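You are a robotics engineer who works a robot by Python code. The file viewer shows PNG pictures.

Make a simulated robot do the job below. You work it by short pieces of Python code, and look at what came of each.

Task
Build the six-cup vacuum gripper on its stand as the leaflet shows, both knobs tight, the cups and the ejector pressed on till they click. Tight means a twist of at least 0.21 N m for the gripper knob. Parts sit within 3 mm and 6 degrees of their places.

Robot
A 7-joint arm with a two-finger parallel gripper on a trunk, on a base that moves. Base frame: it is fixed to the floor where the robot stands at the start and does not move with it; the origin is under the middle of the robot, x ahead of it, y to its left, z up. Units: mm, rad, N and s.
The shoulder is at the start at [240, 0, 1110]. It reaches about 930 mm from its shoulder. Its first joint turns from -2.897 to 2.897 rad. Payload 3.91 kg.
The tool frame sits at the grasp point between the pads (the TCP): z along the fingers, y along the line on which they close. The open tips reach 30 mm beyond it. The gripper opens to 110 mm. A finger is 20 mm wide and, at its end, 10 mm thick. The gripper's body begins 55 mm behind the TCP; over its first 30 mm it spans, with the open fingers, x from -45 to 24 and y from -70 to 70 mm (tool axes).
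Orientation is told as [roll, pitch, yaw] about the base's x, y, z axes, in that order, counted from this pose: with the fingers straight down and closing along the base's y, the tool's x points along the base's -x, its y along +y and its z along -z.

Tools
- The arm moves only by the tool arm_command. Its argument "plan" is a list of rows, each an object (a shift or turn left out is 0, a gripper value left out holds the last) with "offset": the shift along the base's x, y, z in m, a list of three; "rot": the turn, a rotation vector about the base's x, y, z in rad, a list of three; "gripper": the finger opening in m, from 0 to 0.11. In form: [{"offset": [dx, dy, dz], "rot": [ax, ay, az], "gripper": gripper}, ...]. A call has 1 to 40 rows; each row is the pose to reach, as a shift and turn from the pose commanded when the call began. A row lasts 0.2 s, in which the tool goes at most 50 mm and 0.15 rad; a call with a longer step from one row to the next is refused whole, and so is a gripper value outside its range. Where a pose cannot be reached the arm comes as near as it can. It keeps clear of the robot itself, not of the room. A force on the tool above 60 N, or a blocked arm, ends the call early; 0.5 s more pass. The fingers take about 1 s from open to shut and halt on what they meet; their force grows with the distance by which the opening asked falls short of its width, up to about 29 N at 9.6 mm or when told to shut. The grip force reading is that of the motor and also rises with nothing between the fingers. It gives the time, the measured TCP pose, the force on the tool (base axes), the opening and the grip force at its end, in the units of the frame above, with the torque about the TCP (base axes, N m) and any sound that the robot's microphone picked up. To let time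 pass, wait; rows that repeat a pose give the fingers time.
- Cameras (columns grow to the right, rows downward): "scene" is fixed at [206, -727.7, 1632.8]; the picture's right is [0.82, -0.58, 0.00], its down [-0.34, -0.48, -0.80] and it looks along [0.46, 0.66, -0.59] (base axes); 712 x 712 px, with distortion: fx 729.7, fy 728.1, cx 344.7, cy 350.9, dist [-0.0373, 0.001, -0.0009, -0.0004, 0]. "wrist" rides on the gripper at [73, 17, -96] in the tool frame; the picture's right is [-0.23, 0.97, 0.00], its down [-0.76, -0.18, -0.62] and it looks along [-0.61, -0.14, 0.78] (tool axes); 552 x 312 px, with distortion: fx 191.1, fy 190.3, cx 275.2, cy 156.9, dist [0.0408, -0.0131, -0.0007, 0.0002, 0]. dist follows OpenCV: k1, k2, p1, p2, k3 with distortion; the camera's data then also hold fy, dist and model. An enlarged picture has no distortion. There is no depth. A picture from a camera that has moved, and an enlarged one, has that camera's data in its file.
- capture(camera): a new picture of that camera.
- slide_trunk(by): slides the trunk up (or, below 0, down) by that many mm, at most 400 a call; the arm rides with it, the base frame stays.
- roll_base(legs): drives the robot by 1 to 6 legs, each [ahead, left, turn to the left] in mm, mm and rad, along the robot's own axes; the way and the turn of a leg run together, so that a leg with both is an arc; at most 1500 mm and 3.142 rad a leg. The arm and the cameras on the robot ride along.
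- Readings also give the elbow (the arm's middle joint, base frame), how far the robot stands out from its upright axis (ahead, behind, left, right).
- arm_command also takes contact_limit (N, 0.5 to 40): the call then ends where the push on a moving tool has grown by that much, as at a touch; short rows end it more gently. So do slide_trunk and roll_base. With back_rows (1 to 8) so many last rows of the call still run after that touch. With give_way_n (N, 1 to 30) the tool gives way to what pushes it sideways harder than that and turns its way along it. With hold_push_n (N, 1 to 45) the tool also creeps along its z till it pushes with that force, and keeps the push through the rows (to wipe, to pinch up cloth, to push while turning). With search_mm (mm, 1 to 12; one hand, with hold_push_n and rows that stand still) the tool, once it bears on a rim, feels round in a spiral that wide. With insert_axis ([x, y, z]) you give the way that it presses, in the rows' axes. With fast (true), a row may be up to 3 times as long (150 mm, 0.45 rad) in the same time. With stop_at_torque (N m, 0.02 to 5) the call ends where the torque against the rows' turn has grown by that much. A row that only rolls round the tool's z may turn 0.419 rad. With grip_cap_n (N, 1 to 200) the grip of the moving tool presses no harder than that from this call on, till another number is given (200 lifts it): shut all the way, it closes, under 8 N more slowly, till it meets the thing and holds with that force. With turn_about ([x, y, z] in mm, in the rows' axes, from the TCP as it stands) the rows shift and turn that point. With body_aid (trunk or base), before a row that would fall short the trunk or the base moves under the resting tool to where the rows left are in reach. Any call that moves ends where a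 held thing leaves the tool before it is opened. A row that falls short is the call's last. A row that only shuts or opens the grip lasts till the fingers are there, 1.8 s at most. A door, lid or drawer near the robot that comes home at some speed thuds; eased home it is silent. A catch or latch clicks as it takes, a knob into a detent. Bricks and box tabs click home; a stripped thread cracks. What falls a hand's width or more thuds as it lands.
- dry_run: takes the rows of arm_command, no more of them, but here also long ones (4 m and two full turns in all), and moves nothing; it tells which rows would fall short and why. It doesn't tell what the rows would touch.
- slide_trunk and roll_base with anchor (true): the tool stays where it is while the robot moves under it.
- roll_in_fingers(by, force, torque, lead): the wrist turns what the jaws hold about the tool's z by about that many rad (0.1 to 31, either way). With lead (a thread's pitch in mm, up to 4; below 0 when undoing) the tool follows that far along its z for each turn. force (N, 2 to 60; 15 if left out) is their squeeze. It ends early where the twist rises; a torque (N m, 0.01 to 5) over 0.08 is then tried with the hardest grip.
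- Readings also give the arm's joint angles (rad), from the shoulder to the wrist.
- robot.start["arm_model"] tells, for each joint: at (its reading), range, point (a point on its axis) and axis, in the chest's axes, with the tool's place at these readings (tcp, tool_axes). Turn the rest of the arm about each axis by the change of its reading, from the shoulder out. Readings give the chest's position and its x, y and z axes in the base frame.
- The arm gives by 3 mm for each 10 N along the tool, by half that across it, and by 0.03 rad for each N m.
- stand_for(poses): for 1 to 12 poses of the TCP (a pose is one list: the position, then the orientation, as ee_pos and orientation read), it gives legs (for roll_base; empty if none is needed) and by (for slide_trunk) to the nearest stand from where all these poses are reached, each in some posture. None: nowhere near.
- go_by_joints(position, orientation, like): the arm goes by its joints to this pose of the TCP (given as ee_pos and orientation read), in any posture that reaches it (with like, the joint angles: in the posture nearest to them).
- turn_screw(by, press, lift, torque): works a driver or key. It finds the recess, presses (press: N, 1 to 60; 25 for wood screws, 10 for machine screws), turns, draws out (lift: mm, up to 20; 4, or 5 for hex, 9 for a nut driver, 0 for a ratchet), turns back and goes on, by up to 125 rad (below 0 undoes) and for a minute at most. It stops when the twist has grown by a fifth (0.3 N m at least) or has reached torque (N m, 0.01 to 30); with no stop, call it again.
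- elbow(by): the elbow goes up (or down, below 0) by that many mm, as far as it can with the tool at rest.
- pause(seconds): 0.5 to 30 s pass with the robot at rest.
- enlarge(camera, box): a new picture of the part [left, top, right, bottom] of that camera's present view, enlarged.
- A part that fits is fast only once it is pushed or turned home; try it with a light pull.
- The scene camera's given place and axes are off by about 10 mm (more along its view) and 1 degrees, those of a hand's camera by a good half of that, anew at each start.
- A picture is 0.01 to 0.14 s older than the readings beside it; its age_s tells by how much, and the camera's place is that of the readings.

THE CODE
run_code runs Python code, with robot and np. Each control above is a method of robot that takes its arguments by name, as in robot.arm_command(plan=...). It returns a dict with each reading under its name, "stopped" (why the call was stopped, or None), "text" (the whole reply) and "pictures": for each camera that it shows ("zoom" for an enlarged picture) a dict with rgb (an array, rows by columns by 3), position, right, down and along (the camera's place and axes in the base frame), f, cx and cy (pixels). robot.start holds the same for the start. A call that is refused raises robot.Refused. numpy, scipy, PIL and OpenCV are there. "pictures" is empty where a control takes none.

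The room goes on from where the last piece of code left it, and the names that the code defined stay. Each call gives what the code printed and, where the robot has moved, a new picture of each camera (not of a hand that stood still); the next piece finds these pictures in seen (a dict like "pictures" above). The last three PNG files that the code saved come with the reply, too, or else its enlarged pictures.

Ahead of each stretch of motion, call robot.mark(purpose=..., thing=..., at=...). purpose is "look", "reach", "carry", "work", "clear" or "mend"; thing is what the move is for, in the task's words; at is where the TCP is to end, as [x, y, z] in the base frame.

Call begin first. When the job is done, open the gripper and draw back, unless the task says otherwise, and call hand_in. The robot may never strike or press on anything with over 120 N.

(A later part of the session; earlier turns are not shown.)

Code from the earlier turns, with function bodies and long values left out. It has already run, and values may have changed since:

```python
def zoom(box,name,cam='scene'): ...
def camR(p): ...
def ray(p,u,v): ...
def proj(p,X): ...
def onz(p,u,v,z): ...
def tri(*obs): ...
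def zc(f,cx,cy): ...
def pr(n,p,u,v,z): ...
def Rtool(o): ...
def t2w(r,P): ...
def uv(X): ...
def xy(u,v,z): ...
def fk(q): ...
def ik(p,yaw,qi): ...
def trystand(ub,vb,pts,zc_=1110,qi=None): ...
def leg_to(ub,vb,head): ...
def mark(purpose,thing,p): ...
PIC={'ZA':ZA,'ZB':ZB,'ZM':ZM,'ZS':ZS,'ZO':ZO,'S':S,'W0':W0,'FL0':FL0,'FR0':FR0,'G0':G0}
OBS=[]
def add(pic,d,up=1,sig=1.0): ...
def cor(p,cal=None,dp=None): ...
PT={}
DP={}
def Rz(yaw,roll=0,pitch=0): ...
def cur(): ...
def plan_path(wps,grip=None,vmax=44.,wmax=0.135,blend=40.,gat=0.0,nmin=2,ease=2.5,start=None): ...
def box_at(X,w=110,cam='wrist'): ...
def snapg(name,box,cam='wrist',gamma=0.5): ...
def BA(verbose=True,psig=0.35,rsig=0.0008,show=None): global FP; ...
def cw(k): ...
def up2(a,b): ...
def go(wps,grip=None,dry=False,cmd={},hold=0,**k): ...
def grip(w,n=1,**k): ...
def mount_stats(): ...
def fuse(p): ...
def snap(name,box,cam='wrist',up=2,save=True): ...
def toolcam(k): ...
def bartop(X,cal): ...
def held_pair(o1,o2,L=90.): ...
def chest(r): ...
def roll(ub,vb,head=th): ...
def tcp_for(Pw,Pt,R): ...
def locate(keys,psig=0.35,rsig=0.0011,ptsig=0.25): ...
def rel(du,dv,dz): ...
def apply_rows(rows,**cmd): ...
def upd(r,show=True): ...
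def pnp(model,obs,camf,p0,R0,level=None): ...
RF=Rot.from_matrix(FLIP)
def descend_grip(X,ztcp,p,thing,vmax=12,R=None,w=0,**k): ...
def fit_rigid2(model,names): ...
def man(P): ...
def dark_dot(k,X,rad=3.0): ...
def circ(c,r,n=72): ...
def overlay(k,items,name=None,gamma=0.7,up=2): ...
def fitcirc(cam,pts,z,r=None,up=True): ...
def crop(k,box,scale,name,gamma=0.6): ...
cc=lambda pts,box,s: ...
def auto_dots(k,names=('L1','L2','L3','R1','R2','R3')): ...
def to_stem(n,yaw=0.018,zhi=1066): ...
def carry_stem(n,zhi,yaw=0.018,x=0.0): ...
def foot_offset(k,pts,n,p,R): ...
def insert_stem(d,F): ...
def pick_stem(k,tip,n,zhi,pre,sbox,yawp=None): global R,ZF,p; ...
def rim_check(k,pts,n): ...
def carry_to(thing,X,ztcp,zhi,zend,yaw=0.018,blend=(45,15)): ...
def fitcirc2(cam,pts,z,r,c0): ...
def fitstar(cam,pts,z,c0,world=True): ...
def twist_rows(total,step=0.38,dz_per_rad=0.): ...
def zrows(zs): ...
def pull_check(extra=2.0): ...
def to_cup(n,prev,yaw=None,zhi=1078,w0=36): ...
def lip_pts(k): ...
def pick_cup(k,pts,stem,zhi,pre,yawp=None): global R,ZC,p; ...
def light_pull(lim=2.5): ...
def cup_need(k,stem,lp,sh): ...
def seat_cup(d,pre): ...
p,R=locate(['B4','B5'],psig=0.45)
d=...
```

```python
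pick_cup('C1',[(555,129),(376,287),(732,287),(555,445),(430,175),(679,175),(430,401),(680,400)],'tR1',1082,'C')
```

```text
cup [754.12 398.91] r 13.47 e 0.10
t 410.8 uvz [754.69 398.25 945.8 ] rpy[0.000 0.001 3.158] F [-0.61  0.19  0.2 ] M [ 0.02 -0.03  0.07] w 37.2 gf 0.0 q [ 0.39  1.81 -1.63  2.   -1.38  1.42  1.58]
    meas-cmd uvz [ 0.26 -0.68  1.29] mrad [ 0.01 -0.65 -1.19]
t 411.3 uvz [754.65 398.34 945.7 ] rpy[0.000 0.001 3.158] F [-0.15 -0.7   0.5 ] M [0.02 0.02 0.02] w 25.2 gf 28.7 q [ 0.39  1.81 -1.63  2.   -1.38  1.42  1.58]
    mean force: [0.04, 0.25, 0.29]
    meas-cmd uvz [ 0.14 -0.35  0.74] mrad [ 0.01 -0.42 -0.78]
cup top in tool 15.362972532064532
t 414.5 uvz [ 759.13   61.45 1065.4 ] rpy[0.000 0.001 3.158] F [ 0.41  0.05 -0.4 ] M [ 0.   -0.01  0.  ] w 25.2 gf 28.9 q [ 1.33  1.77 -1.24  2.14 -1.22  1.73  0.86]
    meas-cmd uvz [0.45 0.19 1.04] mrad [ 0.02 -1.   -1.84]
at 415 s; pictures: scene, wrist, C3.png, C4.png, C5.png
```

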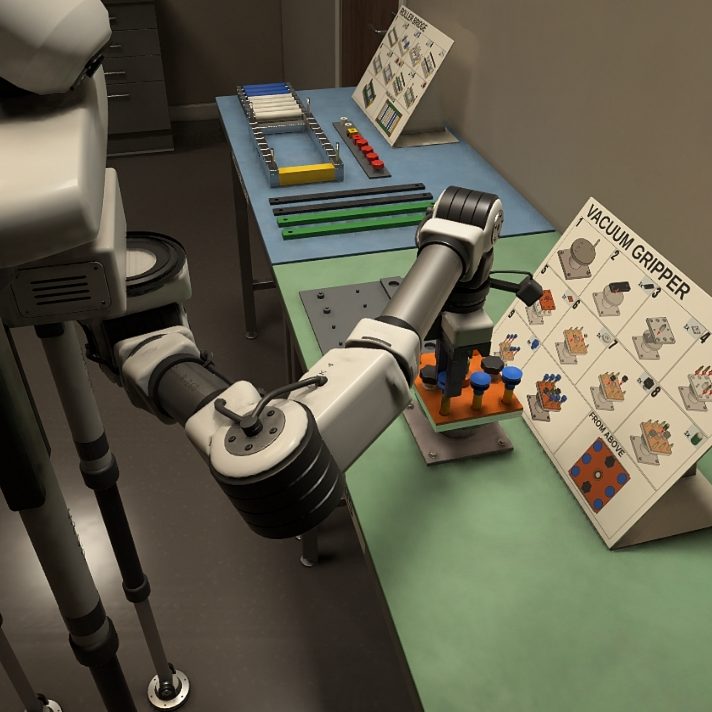

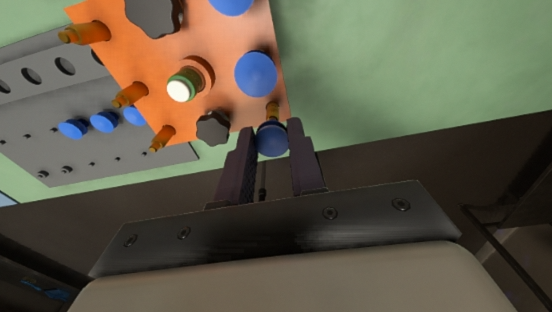

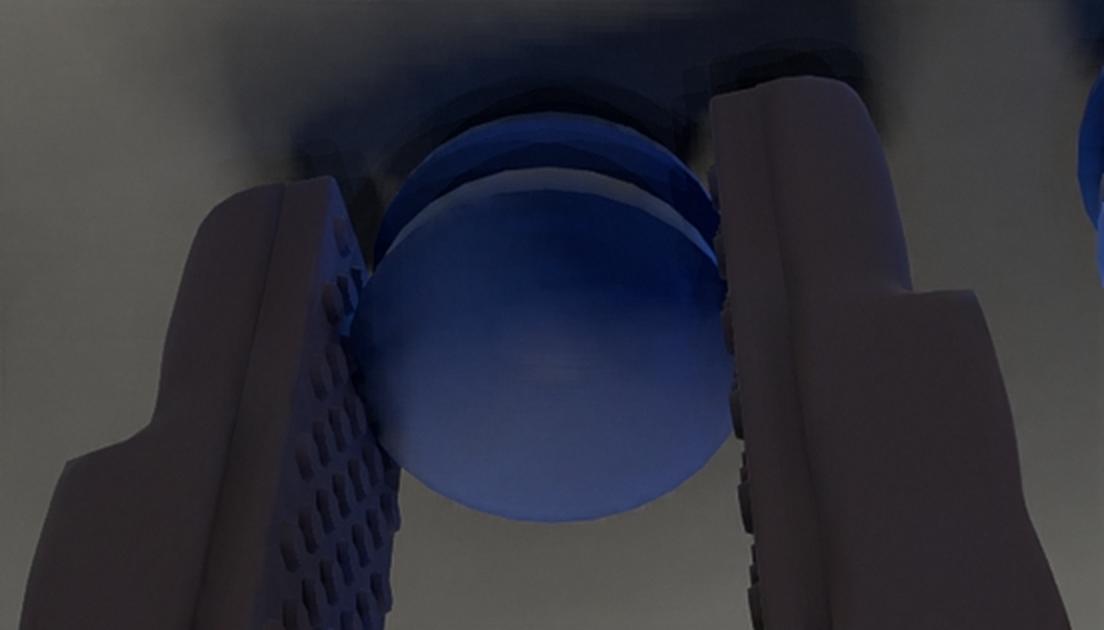

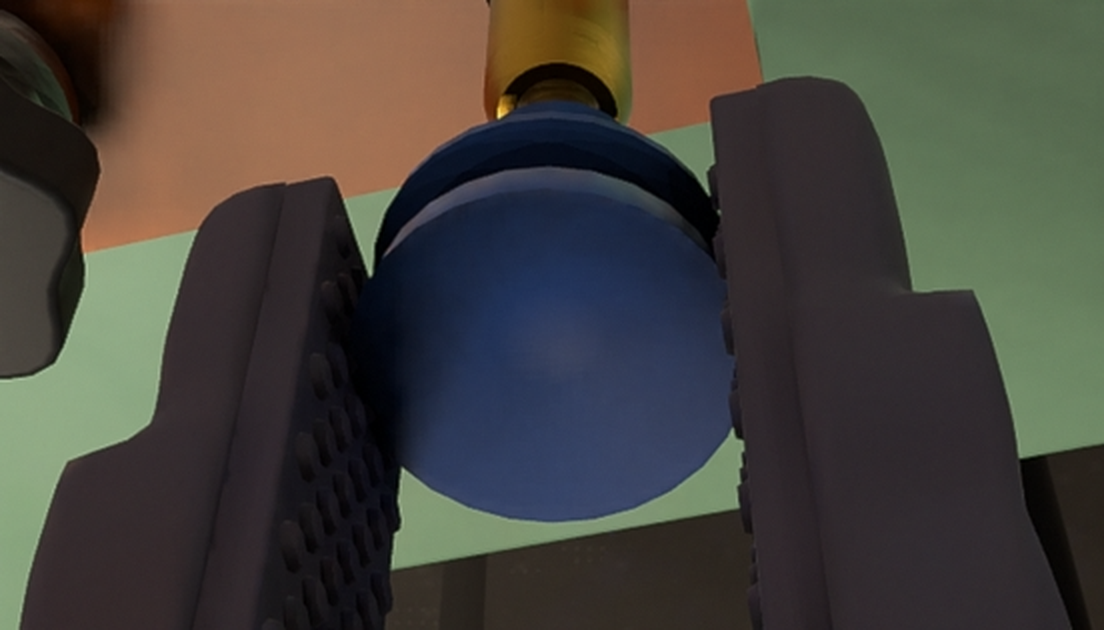

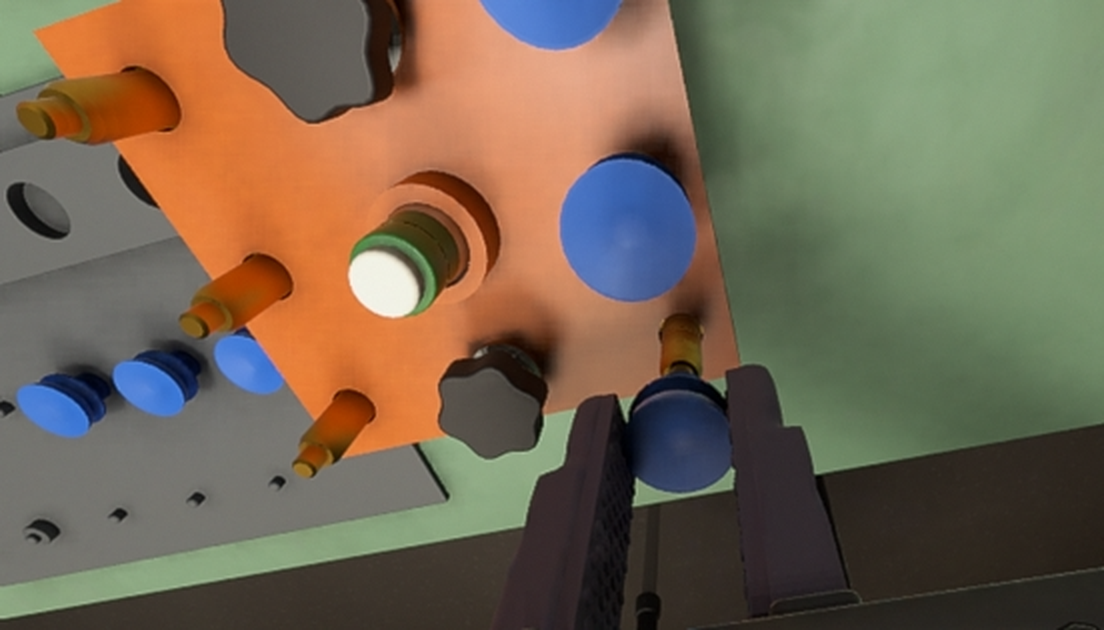

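```python
add('C5',dict(tL3=(36,121),tL2=(193,325),tL1=(304,468)),2)
p,R=locate(['C4','C5'],psig=0.45)
d=cup_need('C4','tR1',[(549,188),(552,521),(349,357),(420,229),(680,229),(420,482),(690,475)],[(557,63),(520,75),(595,75),(499,104),(619,110)])
print(d)
```

```text
located [ 758.09   61.88 1064.72] mrad [  -0.11    1.38 3157.6 ] d [-0.35  0.33  0.29] cost 1.3
lip [ 0.13  0.05 13.41] need [ 0.4  -0.56 -3.42] shoulder-map [-0.59  0.29]
[ 0.11 -0.42 -3.42]
at 415 s; pictures: none, as the robot has not moved
```

```python
r=seat_cup(d,'C')
```

```text
t 416.8 uvz [ 759.32   62.06 1055.5 ] rpy[-0.002 0.003 3.158] F [-0.26  0.11  1.2 ] M [ 0.02 -0.03 -0.01] w 25.2 gf 29.2 q [ 1.33  1.76 -1.26  2.15 -1.24  1.72  0.87]
    heard: snap | stopped in row 9: the force on the tool changed by as much as was asked; the commanded pose now lies on the row's line, as far along as the tool got
    cmd on line; meas-cmd [0.38 1.15 0.  ]
cup bottom 1017.0853094730417
t 418.1 uvz [ 759.36   61.97 1055.8 ] rpy[-0.002 0.001 3.158] F [-0.68  0.92 -1.1 ] M [0.02 0.02 0.04] w 25.2 gf 29.5 q [ 1.33  1.76 -1.26  2.15 -1.24  1.72  0.87]
    stopped in row 4: the force on the tool changed by as much as was asked; the commanded pose now lies on the row's line, as far along as the tool got
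    cmd on line; meas-cmd [0.42 1.06 0.  ]
rose 0.2999999999999545
at 418 s; pictures: scene, wrist, C6.png
```

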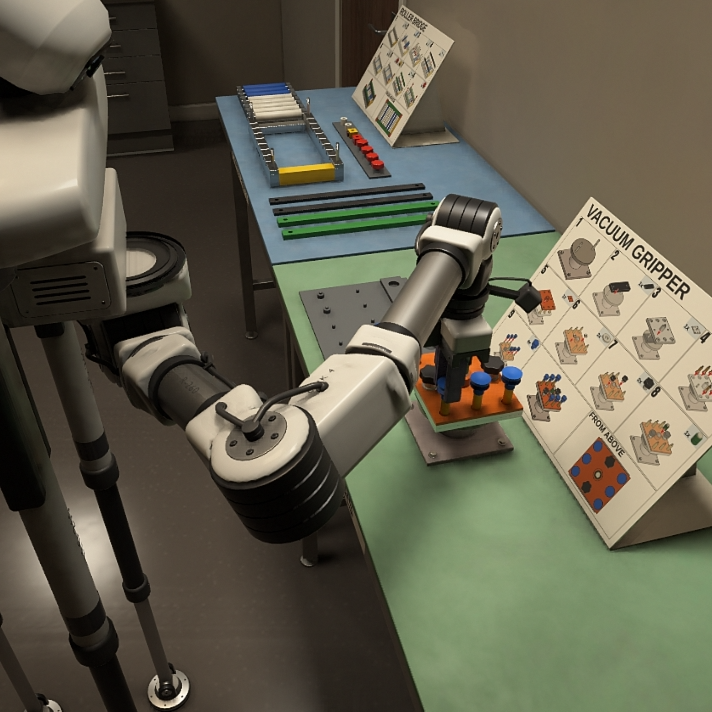

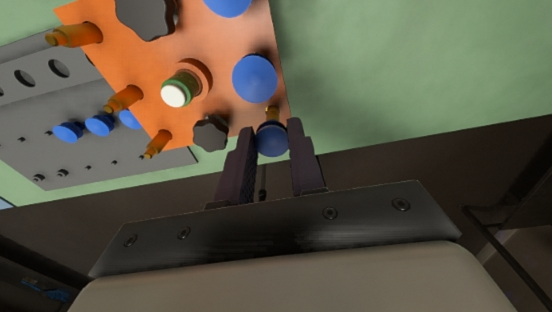

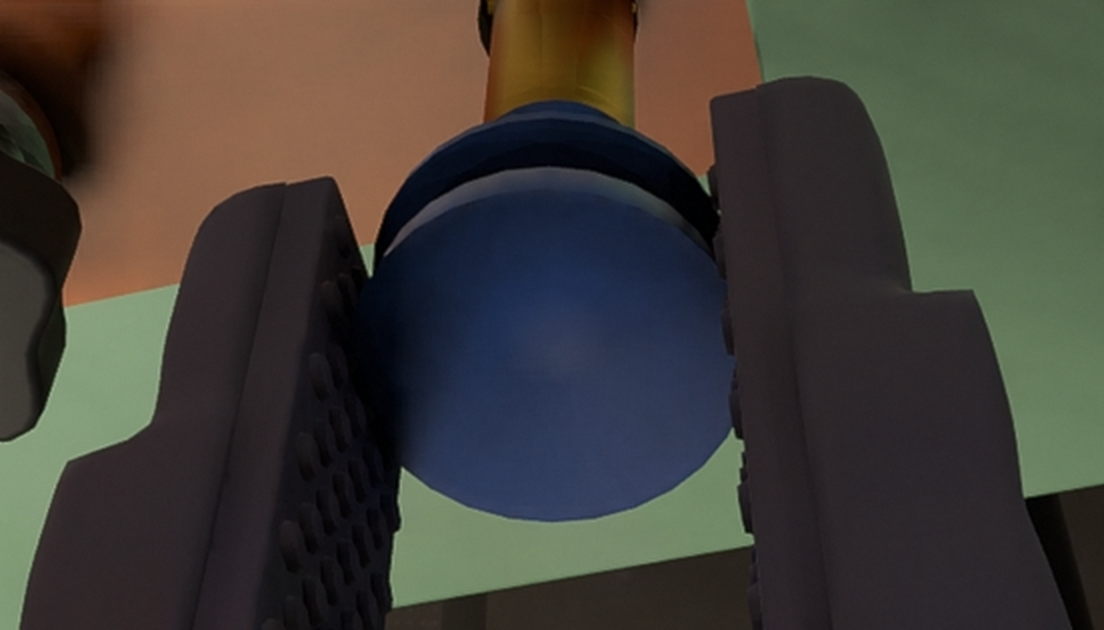

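```python
r=to_cup('c4','suction cup',zhi=1082,w0=37)
snap('C1',[222,100,322,157])
```

```text
t 418.9 uvz [ 758.12   60.2  1056.7 ] rpy[-0.002 0.001 3.158] F [ 0.54 -0.   -1.4 ] M [-0.03  0.03 -0.01] w 37.3 gf 0.1 q [ 1.33  1.76 -1.26  2.15 -1.24  1.72  0.86]
    mean force: [0.42, 0.6, -0.08]
    meas-cmd uvz [-0.83 -0.72  0.9 ] mrad [ 2.01 -0.62 -1.19]
t 421.8 uvz [754.78 350.95 967.6 ] rpy[-0.002 0.001 3.158] F [ 0.23 -1.41 -0.8 ] M [0.01 0.   0.01] w 37.3 gf 0.2 q [ 0.55  1.81 -1.55  2.09 -1.35  1.47  1.52]
    meas-cmd uvz [-0.19  1.48 -0.4 ] mrad [ 2.02 -0.97 -1.84]
elbow [ 709.59   -8.31 1200.8 ]
at 422 s; pictures: scene, wrist, C1.png
```

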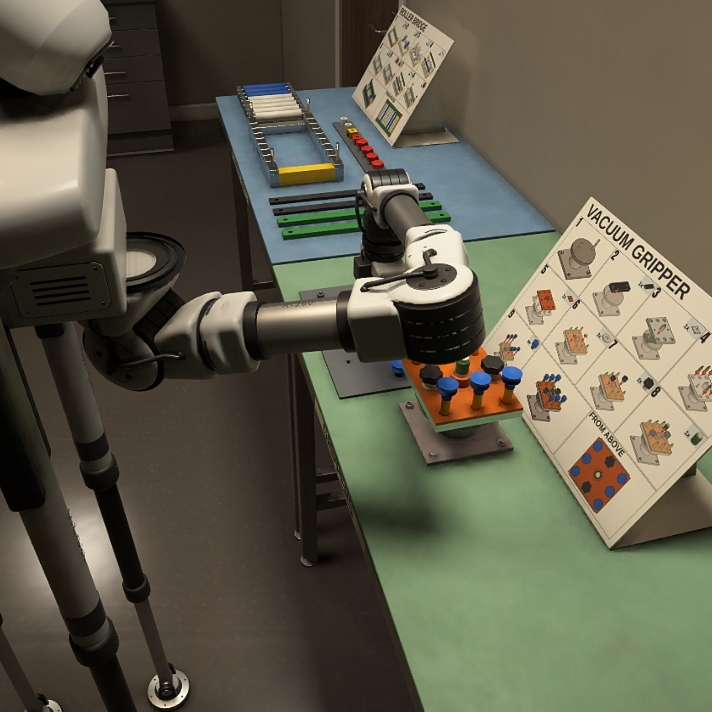

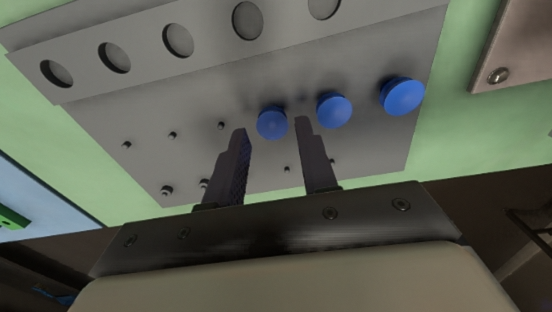

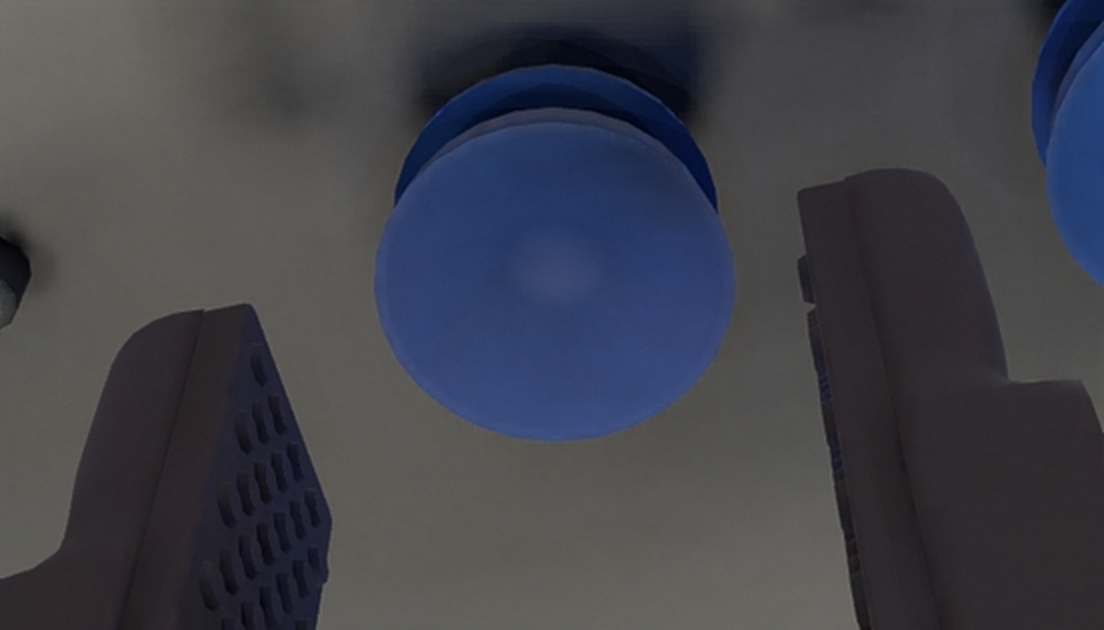

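```python
pick_cup('C1',[(555,122),(375,281),(735,281),(556,440),(430,168),(681,168),(430,397),(682,395)],'tL3',1080,'C')
```

```text
cup [755.45 349.72] r 13.46 e 0.12
t 423.2 uvz [756.41 348.68 944.6 ] rpy[-0.002 0.001 3.158] F [0.62 0.89 0.1 ] M [ 0.02 -0.   -0.02] w 37.3 gf 0.1 q [ 0.54  1.78 -1.6   2.09 -1.4   1.44  1.52]
    meas-cmd uvz [ 0.36 -0.93 -0.2 ] mrad [ 1.31 -0.63 -1.19]
t 424.0 uvz [756.28 348.74 944.7 ] rpy[-0.002 0.001 3.158] F [-0.7   0.15  0.8 ] M [0.   0.02 0.02] w 25.2 gf 28.9 q [ 0.54  1.78 -1.6   2.09 -1.4   1.44  1.52]
    mean force: [0.12, -0.22, -0.06]
    meas-cmd uvz [ 0.1  -0.55 -0.03] mrad [ 0.85 -0.41 -0.78]
cup top in tool 15.246964407203677
t 426.4 uvz [ 843.83  175.94 1063.9 ] rpy[0.003 -0.005 3.157] F [-0.21 -0.3   0.5 ] M [-0.01 -0.    0.01] w 25.2 gf 28.7 q [ 0.91  1.81 -1.35  1.88 -1.26  1.71  1.  ]
    meas-cmd uvz [-0.84  0.9  -0.35] mrad [-3.08  4.95 -2.83]
at 426 s; pictures: scene, wrist, C3.png, C4.png, C5.png
```

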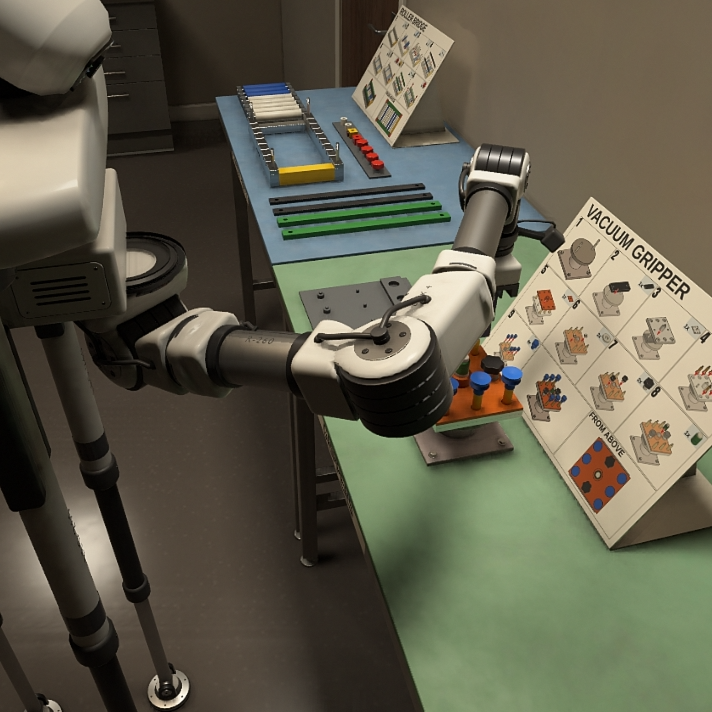

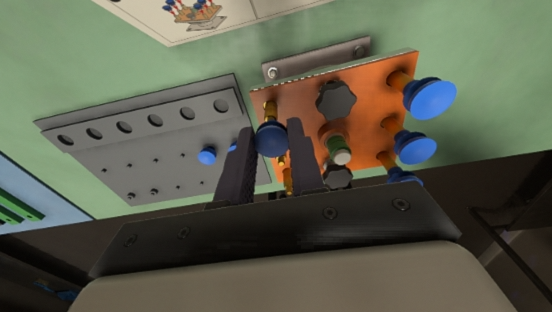

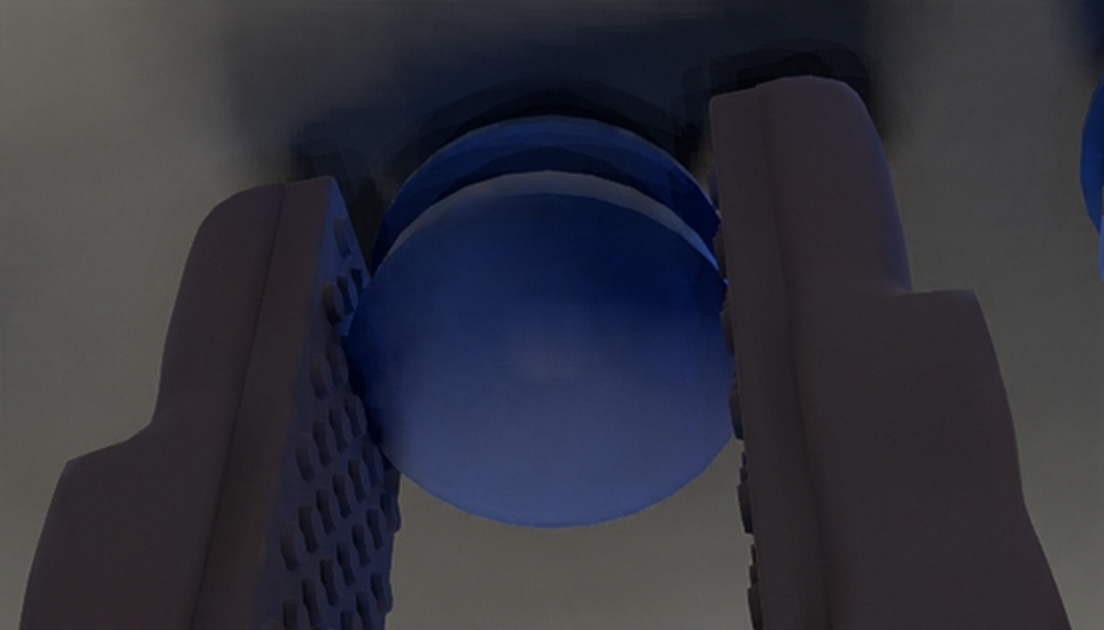

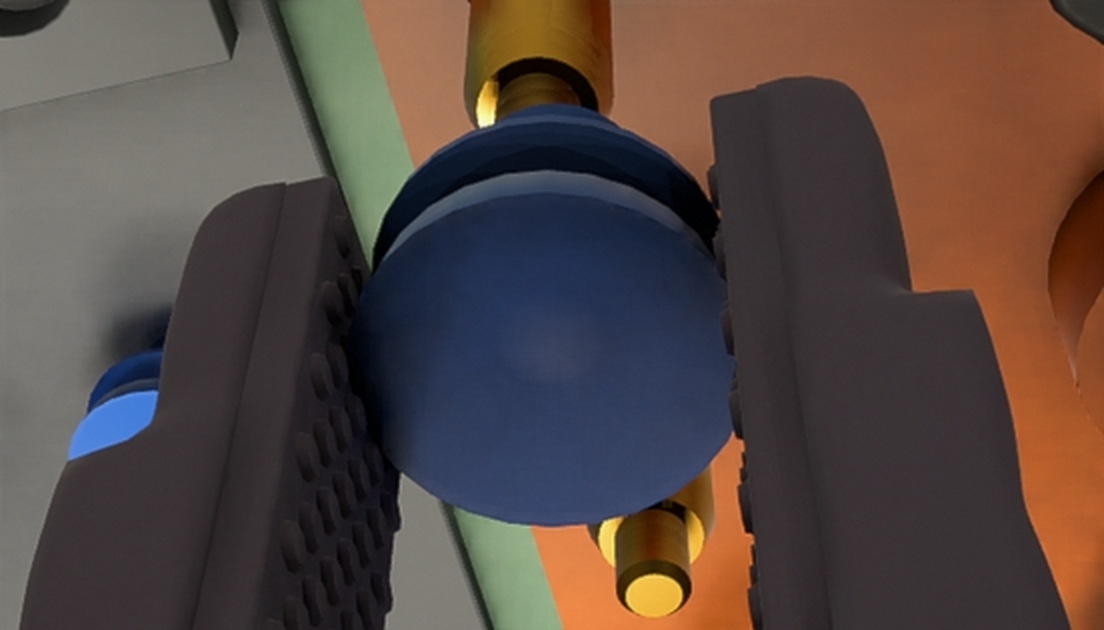

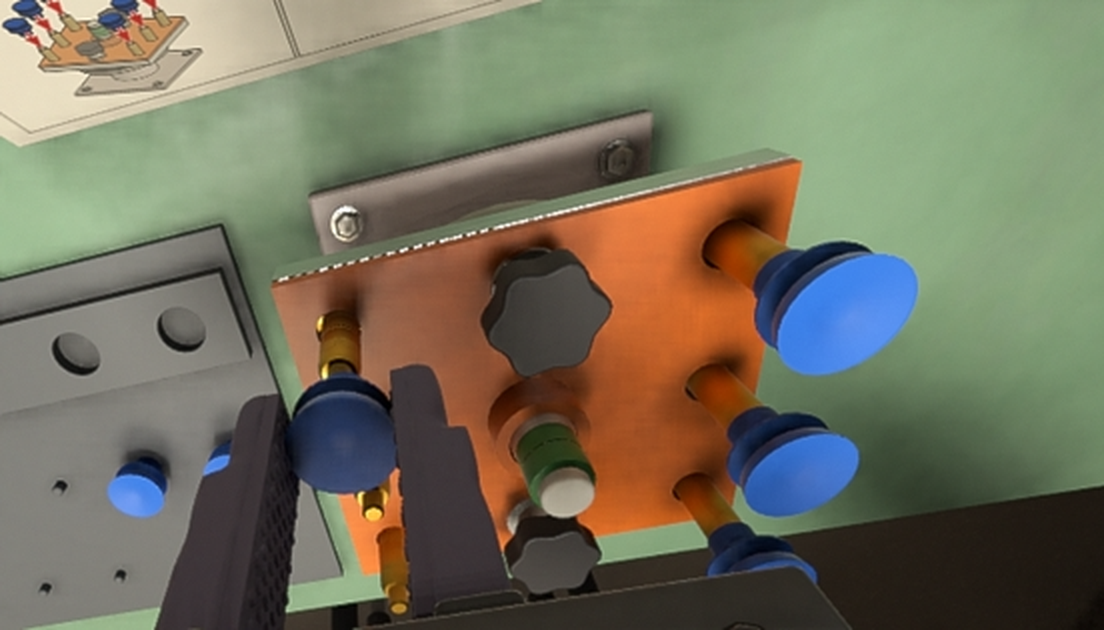

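```python
print([k for k in PT if 'bolt' in k.lower()])
add('C4',dict(tL2=(654,595)),2)
add('C5',dict(tL1=(399,607),boltBR=(620,157),**({'boltBL':(346,224)} if 'boltBL' in PT else {})),2)
p,R=locate(['C4','C5'],psig=0.45)
try:
    d=cup_need('C4','tL3',[(549,193),(552,526),(349,362),(420,234),(680,234),(420,487),(690,480)],[(537,57),(501,68),(575,69),(478,100),(600,105)])
    print(d)
except AssertionError: print('assert')
```

```text
['boltFL', 'boltFR']
located [ 789.13  165.92 1027.56] mrad [   4.04  -10.11 3142.13] d [-53.87  11.6  -35.54] cost 25520.7
lip [-0.19 -0.02 13.43] need [56.11  9.26 33.78] shoulder-map [-29.21 -15.16]
assert
at 426 s; pictures: none, as the robot has not moved
```

```python
for k in PT: print(k,uv(PT[k]).round(1))
```

```text
bFL [737.  181.9 905.6]
bFR [739.1  52.8 905.2]
c1 [752.  499.1 929.4]
c2 [753.1 449.3 929.3]
c3 [754.  399.2 929.8]
c4 [755.  349.5 929.4]
c5 [756.1 299.5 929.6]
c6 [757.  249.6 929.2]
ej [790.2 283.6 929.8]
mBL [860.6 -41.6 911.1]
mFL [737.3 -50.4 910.9]
mhF [ 848.8 -114.7  911.7]
oBL [1026.3  489.6  904.3]
oFL [904.1 470.  904.2]
oFR [927.2 328.  904.2]
oL1 [923.6 456.8 904.6]
oL2 [967.4 464.  904.7]
oL3 [1011.3  471.1  904.8]
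oR1 [941.7 346.3 904.6]
oc [976.5 408.9 919.6]
ohF [1020.9  416.   904.8]
ohN [932.  401.4 904.6]
rk1 [821.9 500.4 913.5]
rk2 [822.8 450.6 913.5]
rk6 [826.8 250.6 913.3]
s1 [792.7 481.6 951. ]
s3 [701.1 314.1 951. ]
s4 [672.2 270.1 951.2]
s6 [786.7 243.2 951.2]
studF [ 847.4  119.2 1000. ]
studN [ 757.3  117.8 1000.1]
trFL [647.1 526.8 904.7]
trFR [652.7 218.  904.6]
w1 [682.  497.8 916.2]
w2 [682.9 447.8 916.4]
mhN [ 759.1 -121.1  911.3]
barL [1102.3  561.1  911.5]
oBR [1049.4  348.3  905.3]
oR2 [985.5 353.5 904.8]
oR3 [1029.4  360.5  904.8]
barA [1081.2  574.3  911.6]
barB [1124.7  572.8  911.3]
bar2L [1067.2  589.9  911.1]
bar2R [1069.2  499.9  911.2]
boltFL [749.5 169.9 912. ]
boltFR [751.   66.  912.1]
mBR [ 870.9 -184.9  911.2]
mFR [ 747.7 -193.9  911. ]
mL1 [755.6 -65.2 905.4]
mL2 [800.1 -62.  905.3]
mL3 [844.3 -58.7 905.7]
mR1 [ 763.7 -177.   905.4]
mR2 [ 808.1 -173.6  905.6]
mR3 [ 852.5 -170.4  905.6]
mtip [ 804.  -117.7  942.9]
s2 [791.5 353.6 951. ]
pL1 [756.5 173.6 977.8]
pL2 [801.2 174.6 977.9]
pL3 [845.6 175.3 978.2]
pR1 [759.2  61.2 978. ]
pR2 [803.8  62.4 977.8]
ptip [ 802.5  118.6 1014.8]
qL1 [756.7 173.4 977.8]
qL2 [801.2 174.4 977.8]
qL3 [845.6 175.4 977.8]
qR1 [759.2  61.4 977.8]
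qR2 [803.7  62.4 977.8]
qR3 [848.2  63.5 977.8]
qtip [ 802.4  118.4 1014.8]
s5 [698.2 237.9 951.3]
tL1 [ 755.8  173.9 1023.1]
tL2 [ 800.6  174.7 1022.7]
tL3 [ 844.7  175.  1023.1]
tR1 [ 758.7   61.3 1022.9]
tR2 [ 803.1   62.  1023. ]
tR3 [ 847.4   63.5 1022.9]
qFL [738.9 189.  983.8]
qFR [742.2  45.  983.8]
k2 [684.9 348.1 928.4]
k1 [684.1 398.1 928.4]
at 426 s; pictures: none, as the robot has not moved
```

```python
OBS[:]=[o for o in OBS if o[0] not in ('C4','C5')]
DP.pop(PIC['C4']['rd']['time_s'],None)
add('C4',dict(tL2=(654,595)),2)
add('C5',dict(tL1=(399,607),tL2=(374,514)),2)
p,R=locate(['C4','C5'],psig=0.45)
try:
    d=cup_need('C4','tL3',[(549,193),(552,526),(349,362),(420,234),(680,234),(420,487),(690,480)],[(537,57),(501,68),(575,69),(478,100),(600,105)])
    print(d)
except AssertionError: print('assert')
```

```text
located [ 843.61  174.55 1063.12] mrad [   2.08   -4.84 3157.26] d [ 0.03 -0.15  0.01] cost 0.8
lip [-0.19 -0.02 13.43] need [ 1.43  0.56 -1.77] shoulder-map [0.25 0.31]
[ 1.55  0.72 -1.77]
at 426 s; pictures: none, as the robot has not moved
```

```python
r=seat_cup(d,'C')
```

```text
t 428.9 uvz [ 844.91  175.93 1054.7 ] rpy[0.003 -0.003 3.157] F [-0.21 -0.3   1.3 ] M [ 0.02 -0.   -0.02] w 25.2 gf 29.1 q [ 0.91  1.8  -1.36  1.89 -1.28  1.69  1.01]
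    heard: snap | stopped in row 9: the force on the tool changed by as much as was asked; the commanded pose now lies on the row's line, as far along as the tool got
    cmd on line; meas-cmd [-1.02 -0.14  0.  ]
cup bottom 1016.0108123362745
t 430.1 uvz [ 845.    175.97 1054.8 ] rpy[0.003 -0.005 3.157] F [ 0.03 -0.63 -1.3 ] M [ 0.02 -0.02 -0.01] w 25.2 gf 28.9 q [ 0.91  1.81 -1.36  1.89 -1.28  1.69  1.01]
    stopped in row 3: the force on the tool changed by as much as was asked; the commanded pose now lies on the row's line, as far along as the tool got
    cmd on line; meas-cmd [-0.93 -0.1   0.  ]
rose 0.09999999999990905
at 430 s; pictures: scene, wrist, C6.png
```

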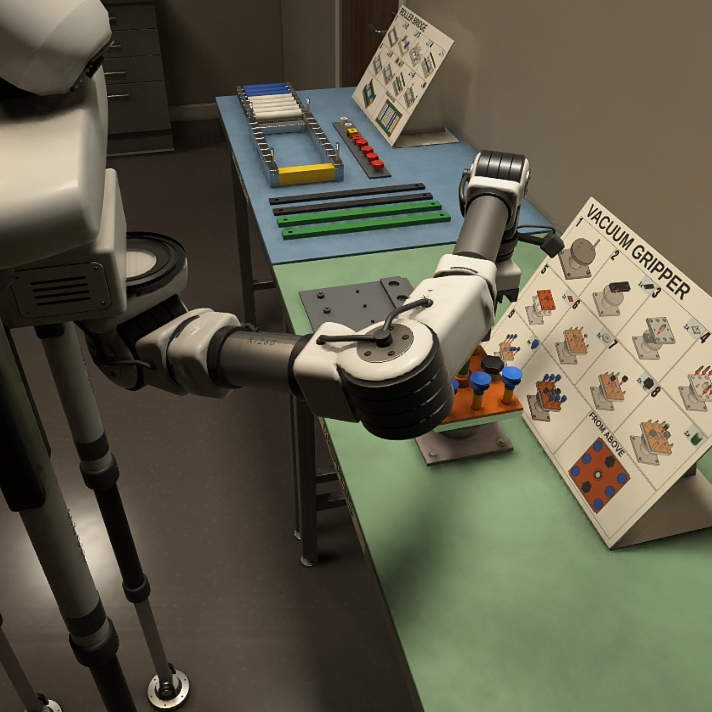

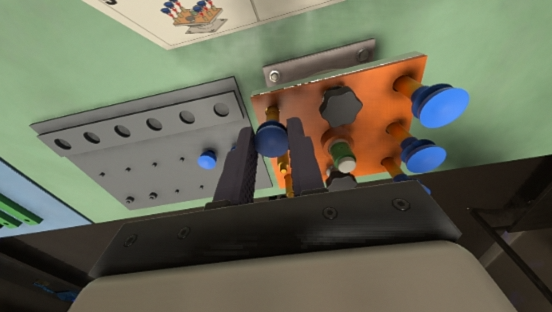

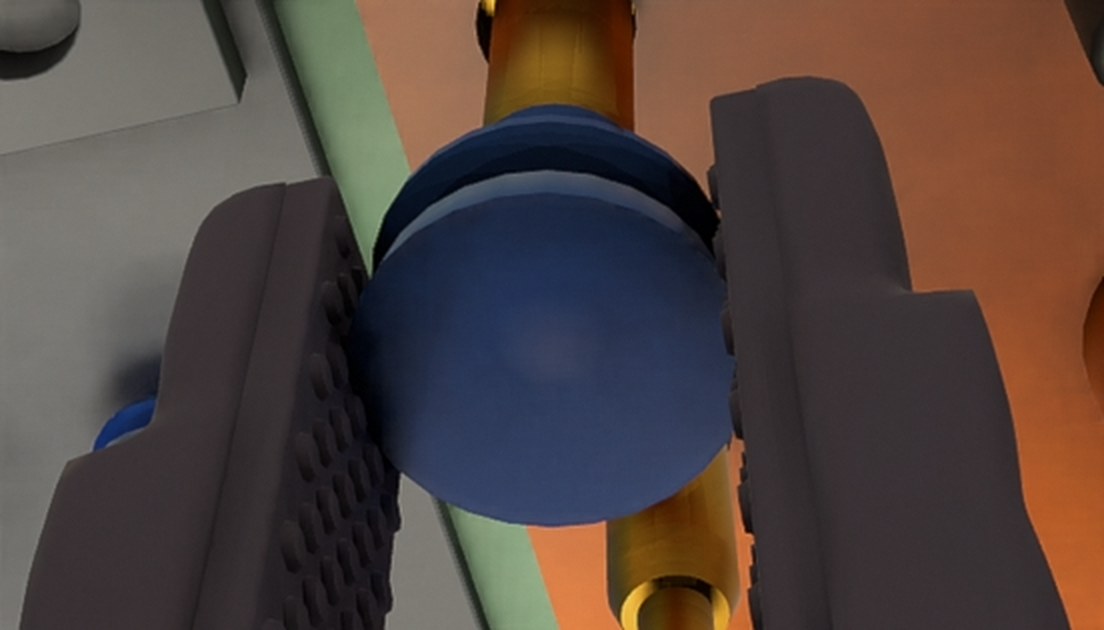

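```python
r=to_cup('c5','suction cup',zhi=1082,w0=37)
snap('C1',[222,100,322,157])
```

```text
t 430.9 uvz [ 845.    175.97 1054.9 ] rpy[0.003 -0.005 3.157] F [ 0.    0.54 -0.6 ] M [-0.02 -0.01 -0.01] w 37.2 gf 0.1 q [ 0.91  1.81 -1.36  1.89 -1.28  1.69  1.01]
    mean force: [-0.44, -0.1, -0.23]
    meas-cmd uvz [-0.93 -0.1   0.1 ] mrad [-2.    3.22 -1.84]
t 433.1 uvz [755.61 300.07 967.8 ] rpy[0.003 -0.005 3.157] F [-0.26  0.11  0.  ] M [ 0.02 -0.02 -0.02] w 37.2 gf 0.1 q [ 0.69  1.8  -1.53  2.15 -1.35  1.48  1.44]
    meas-cmd uvz [-0.48  0.58 -0.2 ] mrad [-3.08  4.95 -2.83]
elbow [ 681.08  -53.02 1193.5 ]
at 433 s; pictures: scene, wrist, C1.png
```

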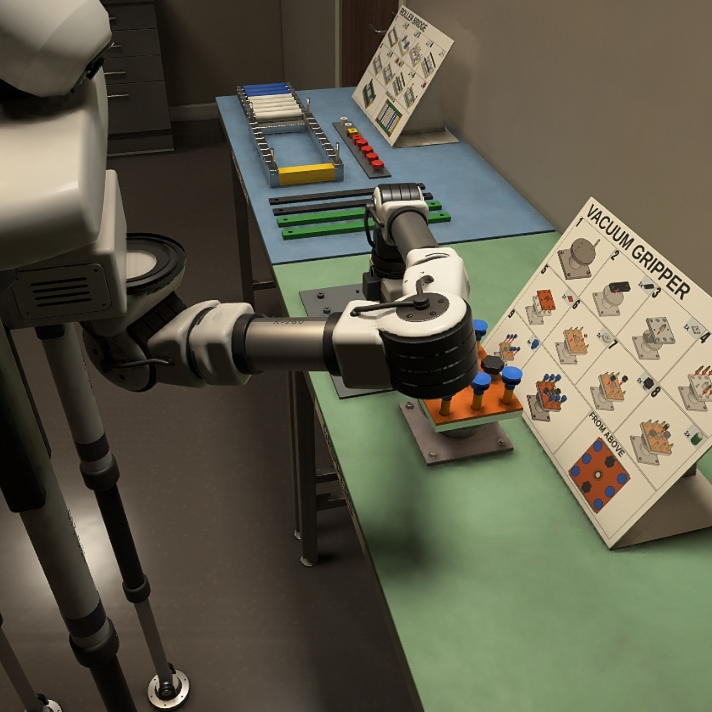

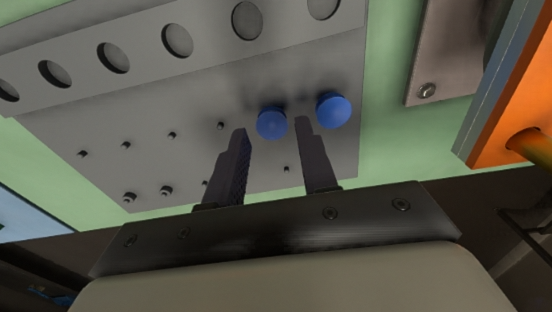

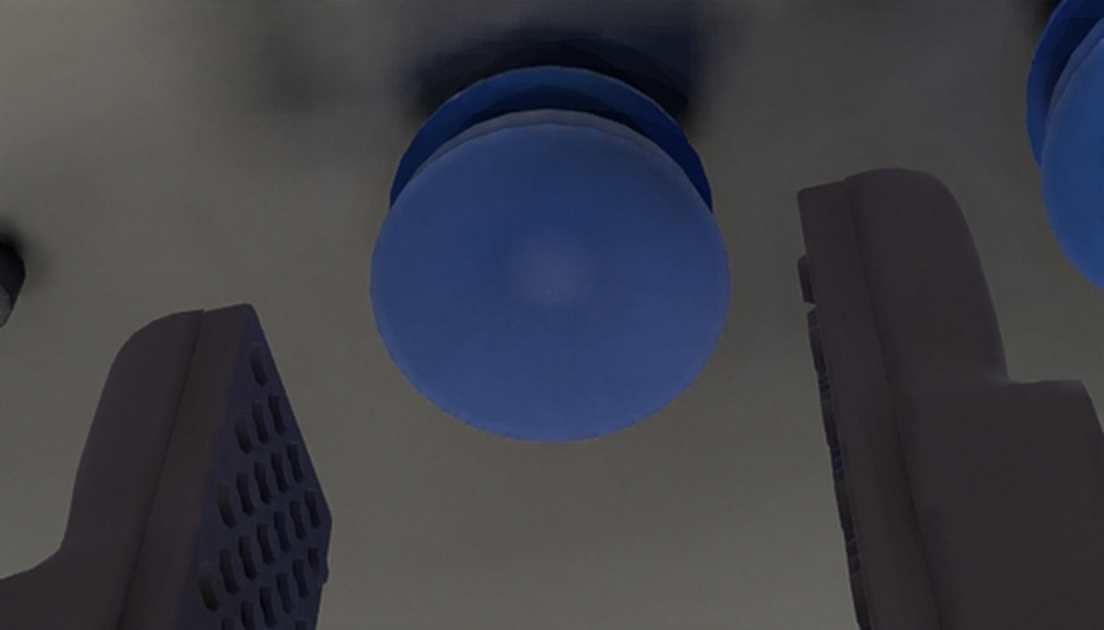

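```python
OBS[:]=[o for o in OBS if o[0] not in ('C4','C5')]
pick_cup('C1',[(551,123),(370,282),(731,282),(551,441),(426,169),(677,169),(426,398),(678,396)],'tL2',1080,'C')
```

```text
cup [755.51 299.49] r 13.48 e 0.11
t 434.6 uvz [757.11 299.26 945.6 ] rpy[0.003 -0.005 3.157] F [ 0.17 -0.15  0.6 ] M [-0.   -0.04  0.  ] w 37.2 gf 0.1 q [ 0.69  1.77 -1.58  2.16 -1.41  1.45  1.45]
    meas-cmd uvz [ 0.19 -0.22  0.59] mrad [-2.    3.22 -1.84]
t 435.1 uvz [757.11 299.26 945.5 ] rpy[0.003 -0.005 3.157] F [-0.21 -0.3   0.2 ] M [-0.02  0.02  0.01] w 25.4 gf 29.1 q [ 0.69  1.77 -1.58  2.16 -1.41  1.45  1.45]
    mean force: [0.18, -0.31, 0.06]
    meas-cmd uvz [ 0.12 -0.14  0.29] mrad [-1.3   2.09 -1.2 ]
cup top in tool 15.570363637644391
t 437.4 uvz [ 800.42  174.15 1064.7 ] rpy[0.001 -0.003 3.159] F [-0.21 -0.3   0.1 ] M [ 0.    0.02 -0.01] w 25.4 gf 28.8 q [ 0.99  1.82 -1.31  2.03 -1.23  1.69  1.08]
    meas-cmd uvz [-0.19 -0.56  0.13] mrad [-1.05  2.98 -0.84]
at 437 s; pictures: scene, wrist, C3.png, C4.png, C5.png
```

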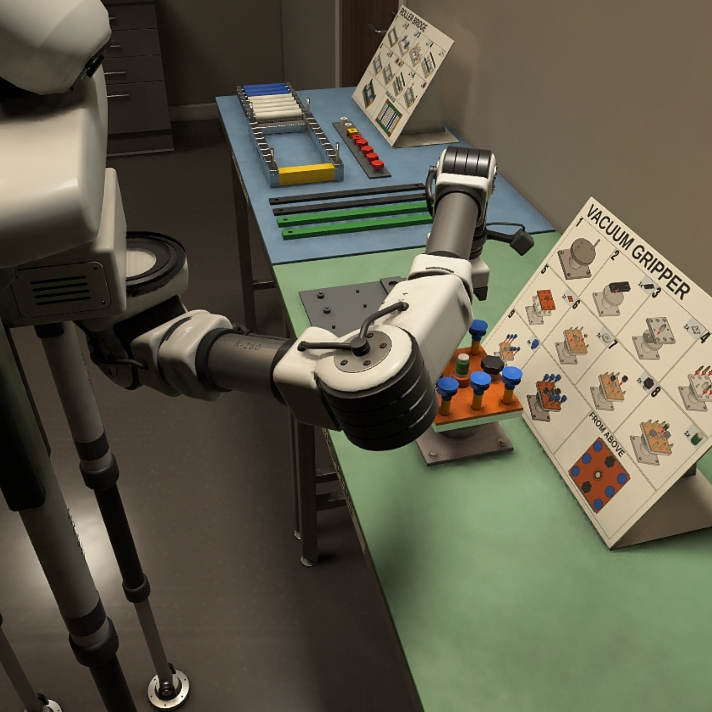

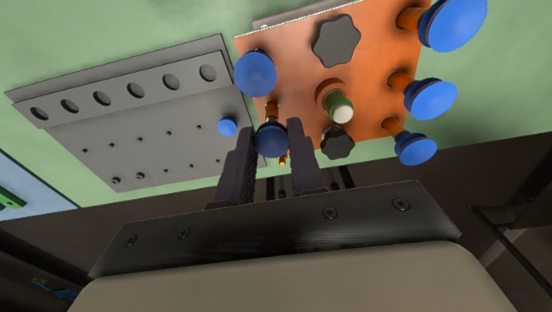

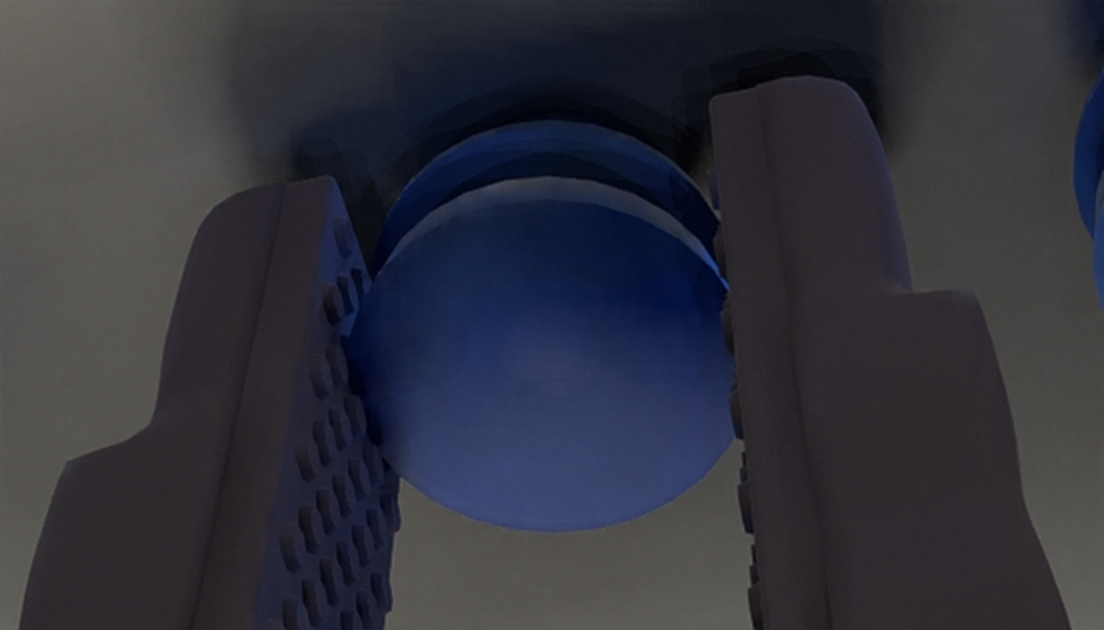

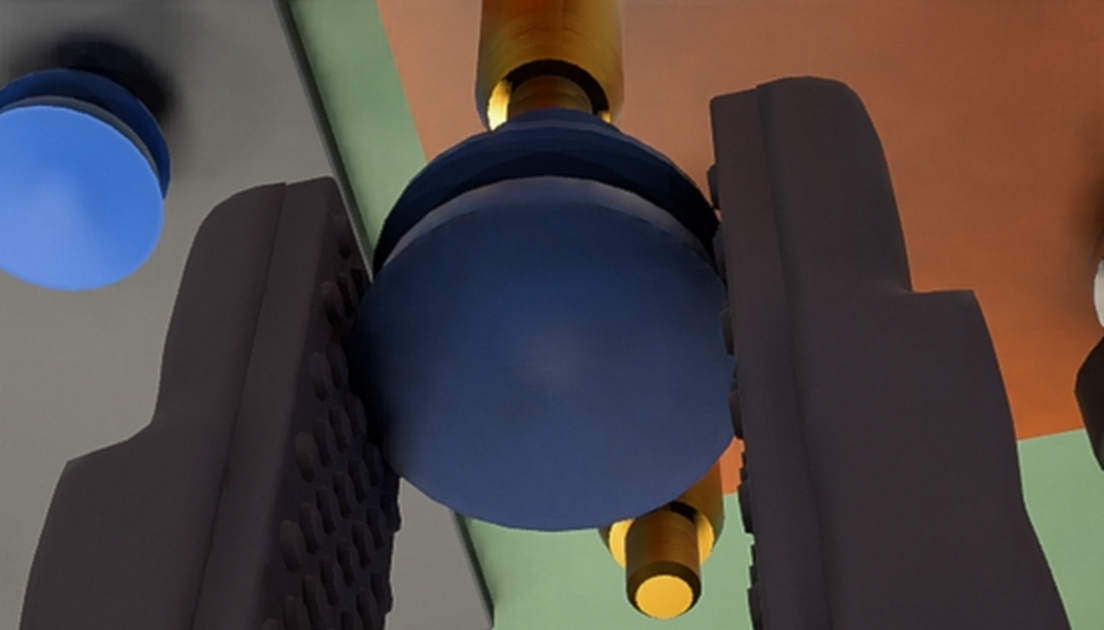

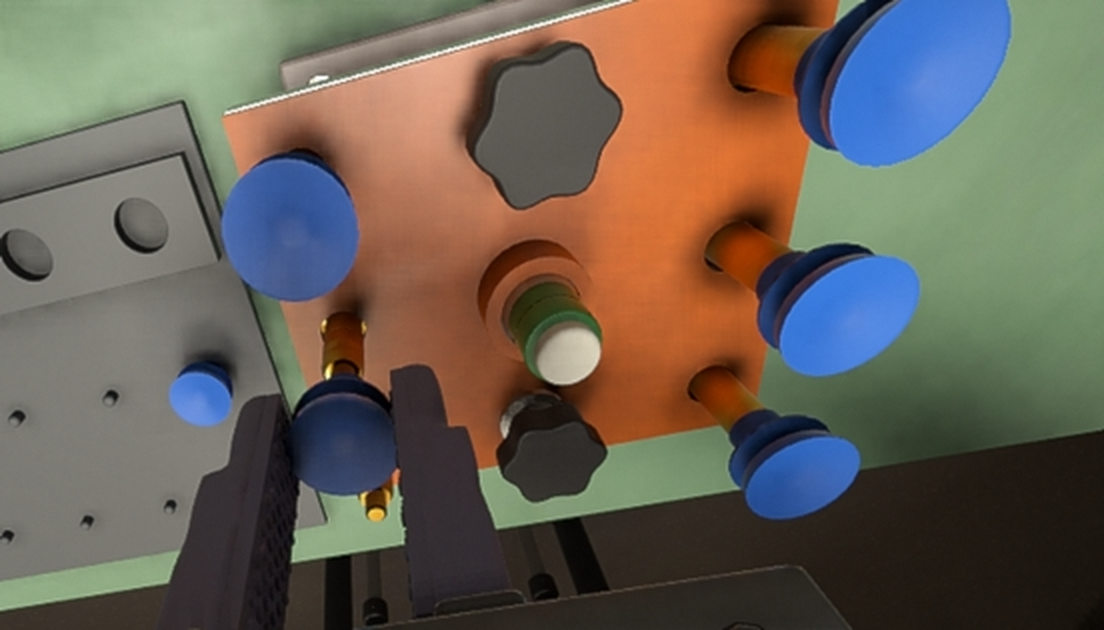

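```python
add('C4',dict(tL1=(663,596)),2)
add('C5',dict(tL1=(376,514)),2)
p,R=locate(['C4','C5'],psig=0.45)
d=cup_need('C4','tL2',[(549,198),(552,530),(349,366),(420,239),(680,239),(420,491),(690,484)],[(547,59),(511,70),(585,71),(489,101),(610,106)])
print(d)
if np.linalg.norm(d[:2])<2.0 and -5<d[2]<-1: r=seat_cup(d,'C')
```

```text
located [ 800.01  174.15 1064.77] mrad [   0.19   -1.65 3158.88] d [0.22 0.63 0.1 ] cost 1.5
lip [-0.76 -0.16 13.47] need [ 1.43  0.42 -3.53] shoulder-map [-0.28 -0.22]
[ 1.29  0.31 -3.53]
t 439.7 uvz [ 802.17  174.62 1053.4 ] rpy[0.001 -0.003 3.159] F [ 0.11 -0.28  0.3 ] M [ 0.02  0.01 -0.02] w 25.4 gf 28.9 q [ 0.98  1.8  -1.32  2.04 -1.25  1.68  1.09]
    heard: snap | stopped in row 9: the force on the tool changed by as much as was asked; the commanded pose now lies on the row's line, as far along as the tool got
    cmd on line; meas-cmd [ 0.34 -0.2   0.  ]
cup bottom 1015.060474103746
t 440.8 uvz [ 802.26  174.65 1053.6 ] rpy[0.001 -0.003 3.159] F [-0.34 -0.78 -0.1 ] M [ 0.02 -0.02  0.01] w 25.4 gf 29.3 q [ 0.98  1.8  -1.32  2.04 -1.25  1.69  1.09]
    stopped in row 3: the force on the tool changed by as much as was asked; the commanded pose now lies on the row's line, as far along as the tool got
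    cmd on line; meas-cmd [ 0.43 -0.17  0.  ]
rose 0.1999999999998181
at 441 s; pictures: scene, wrist, C6.png
```

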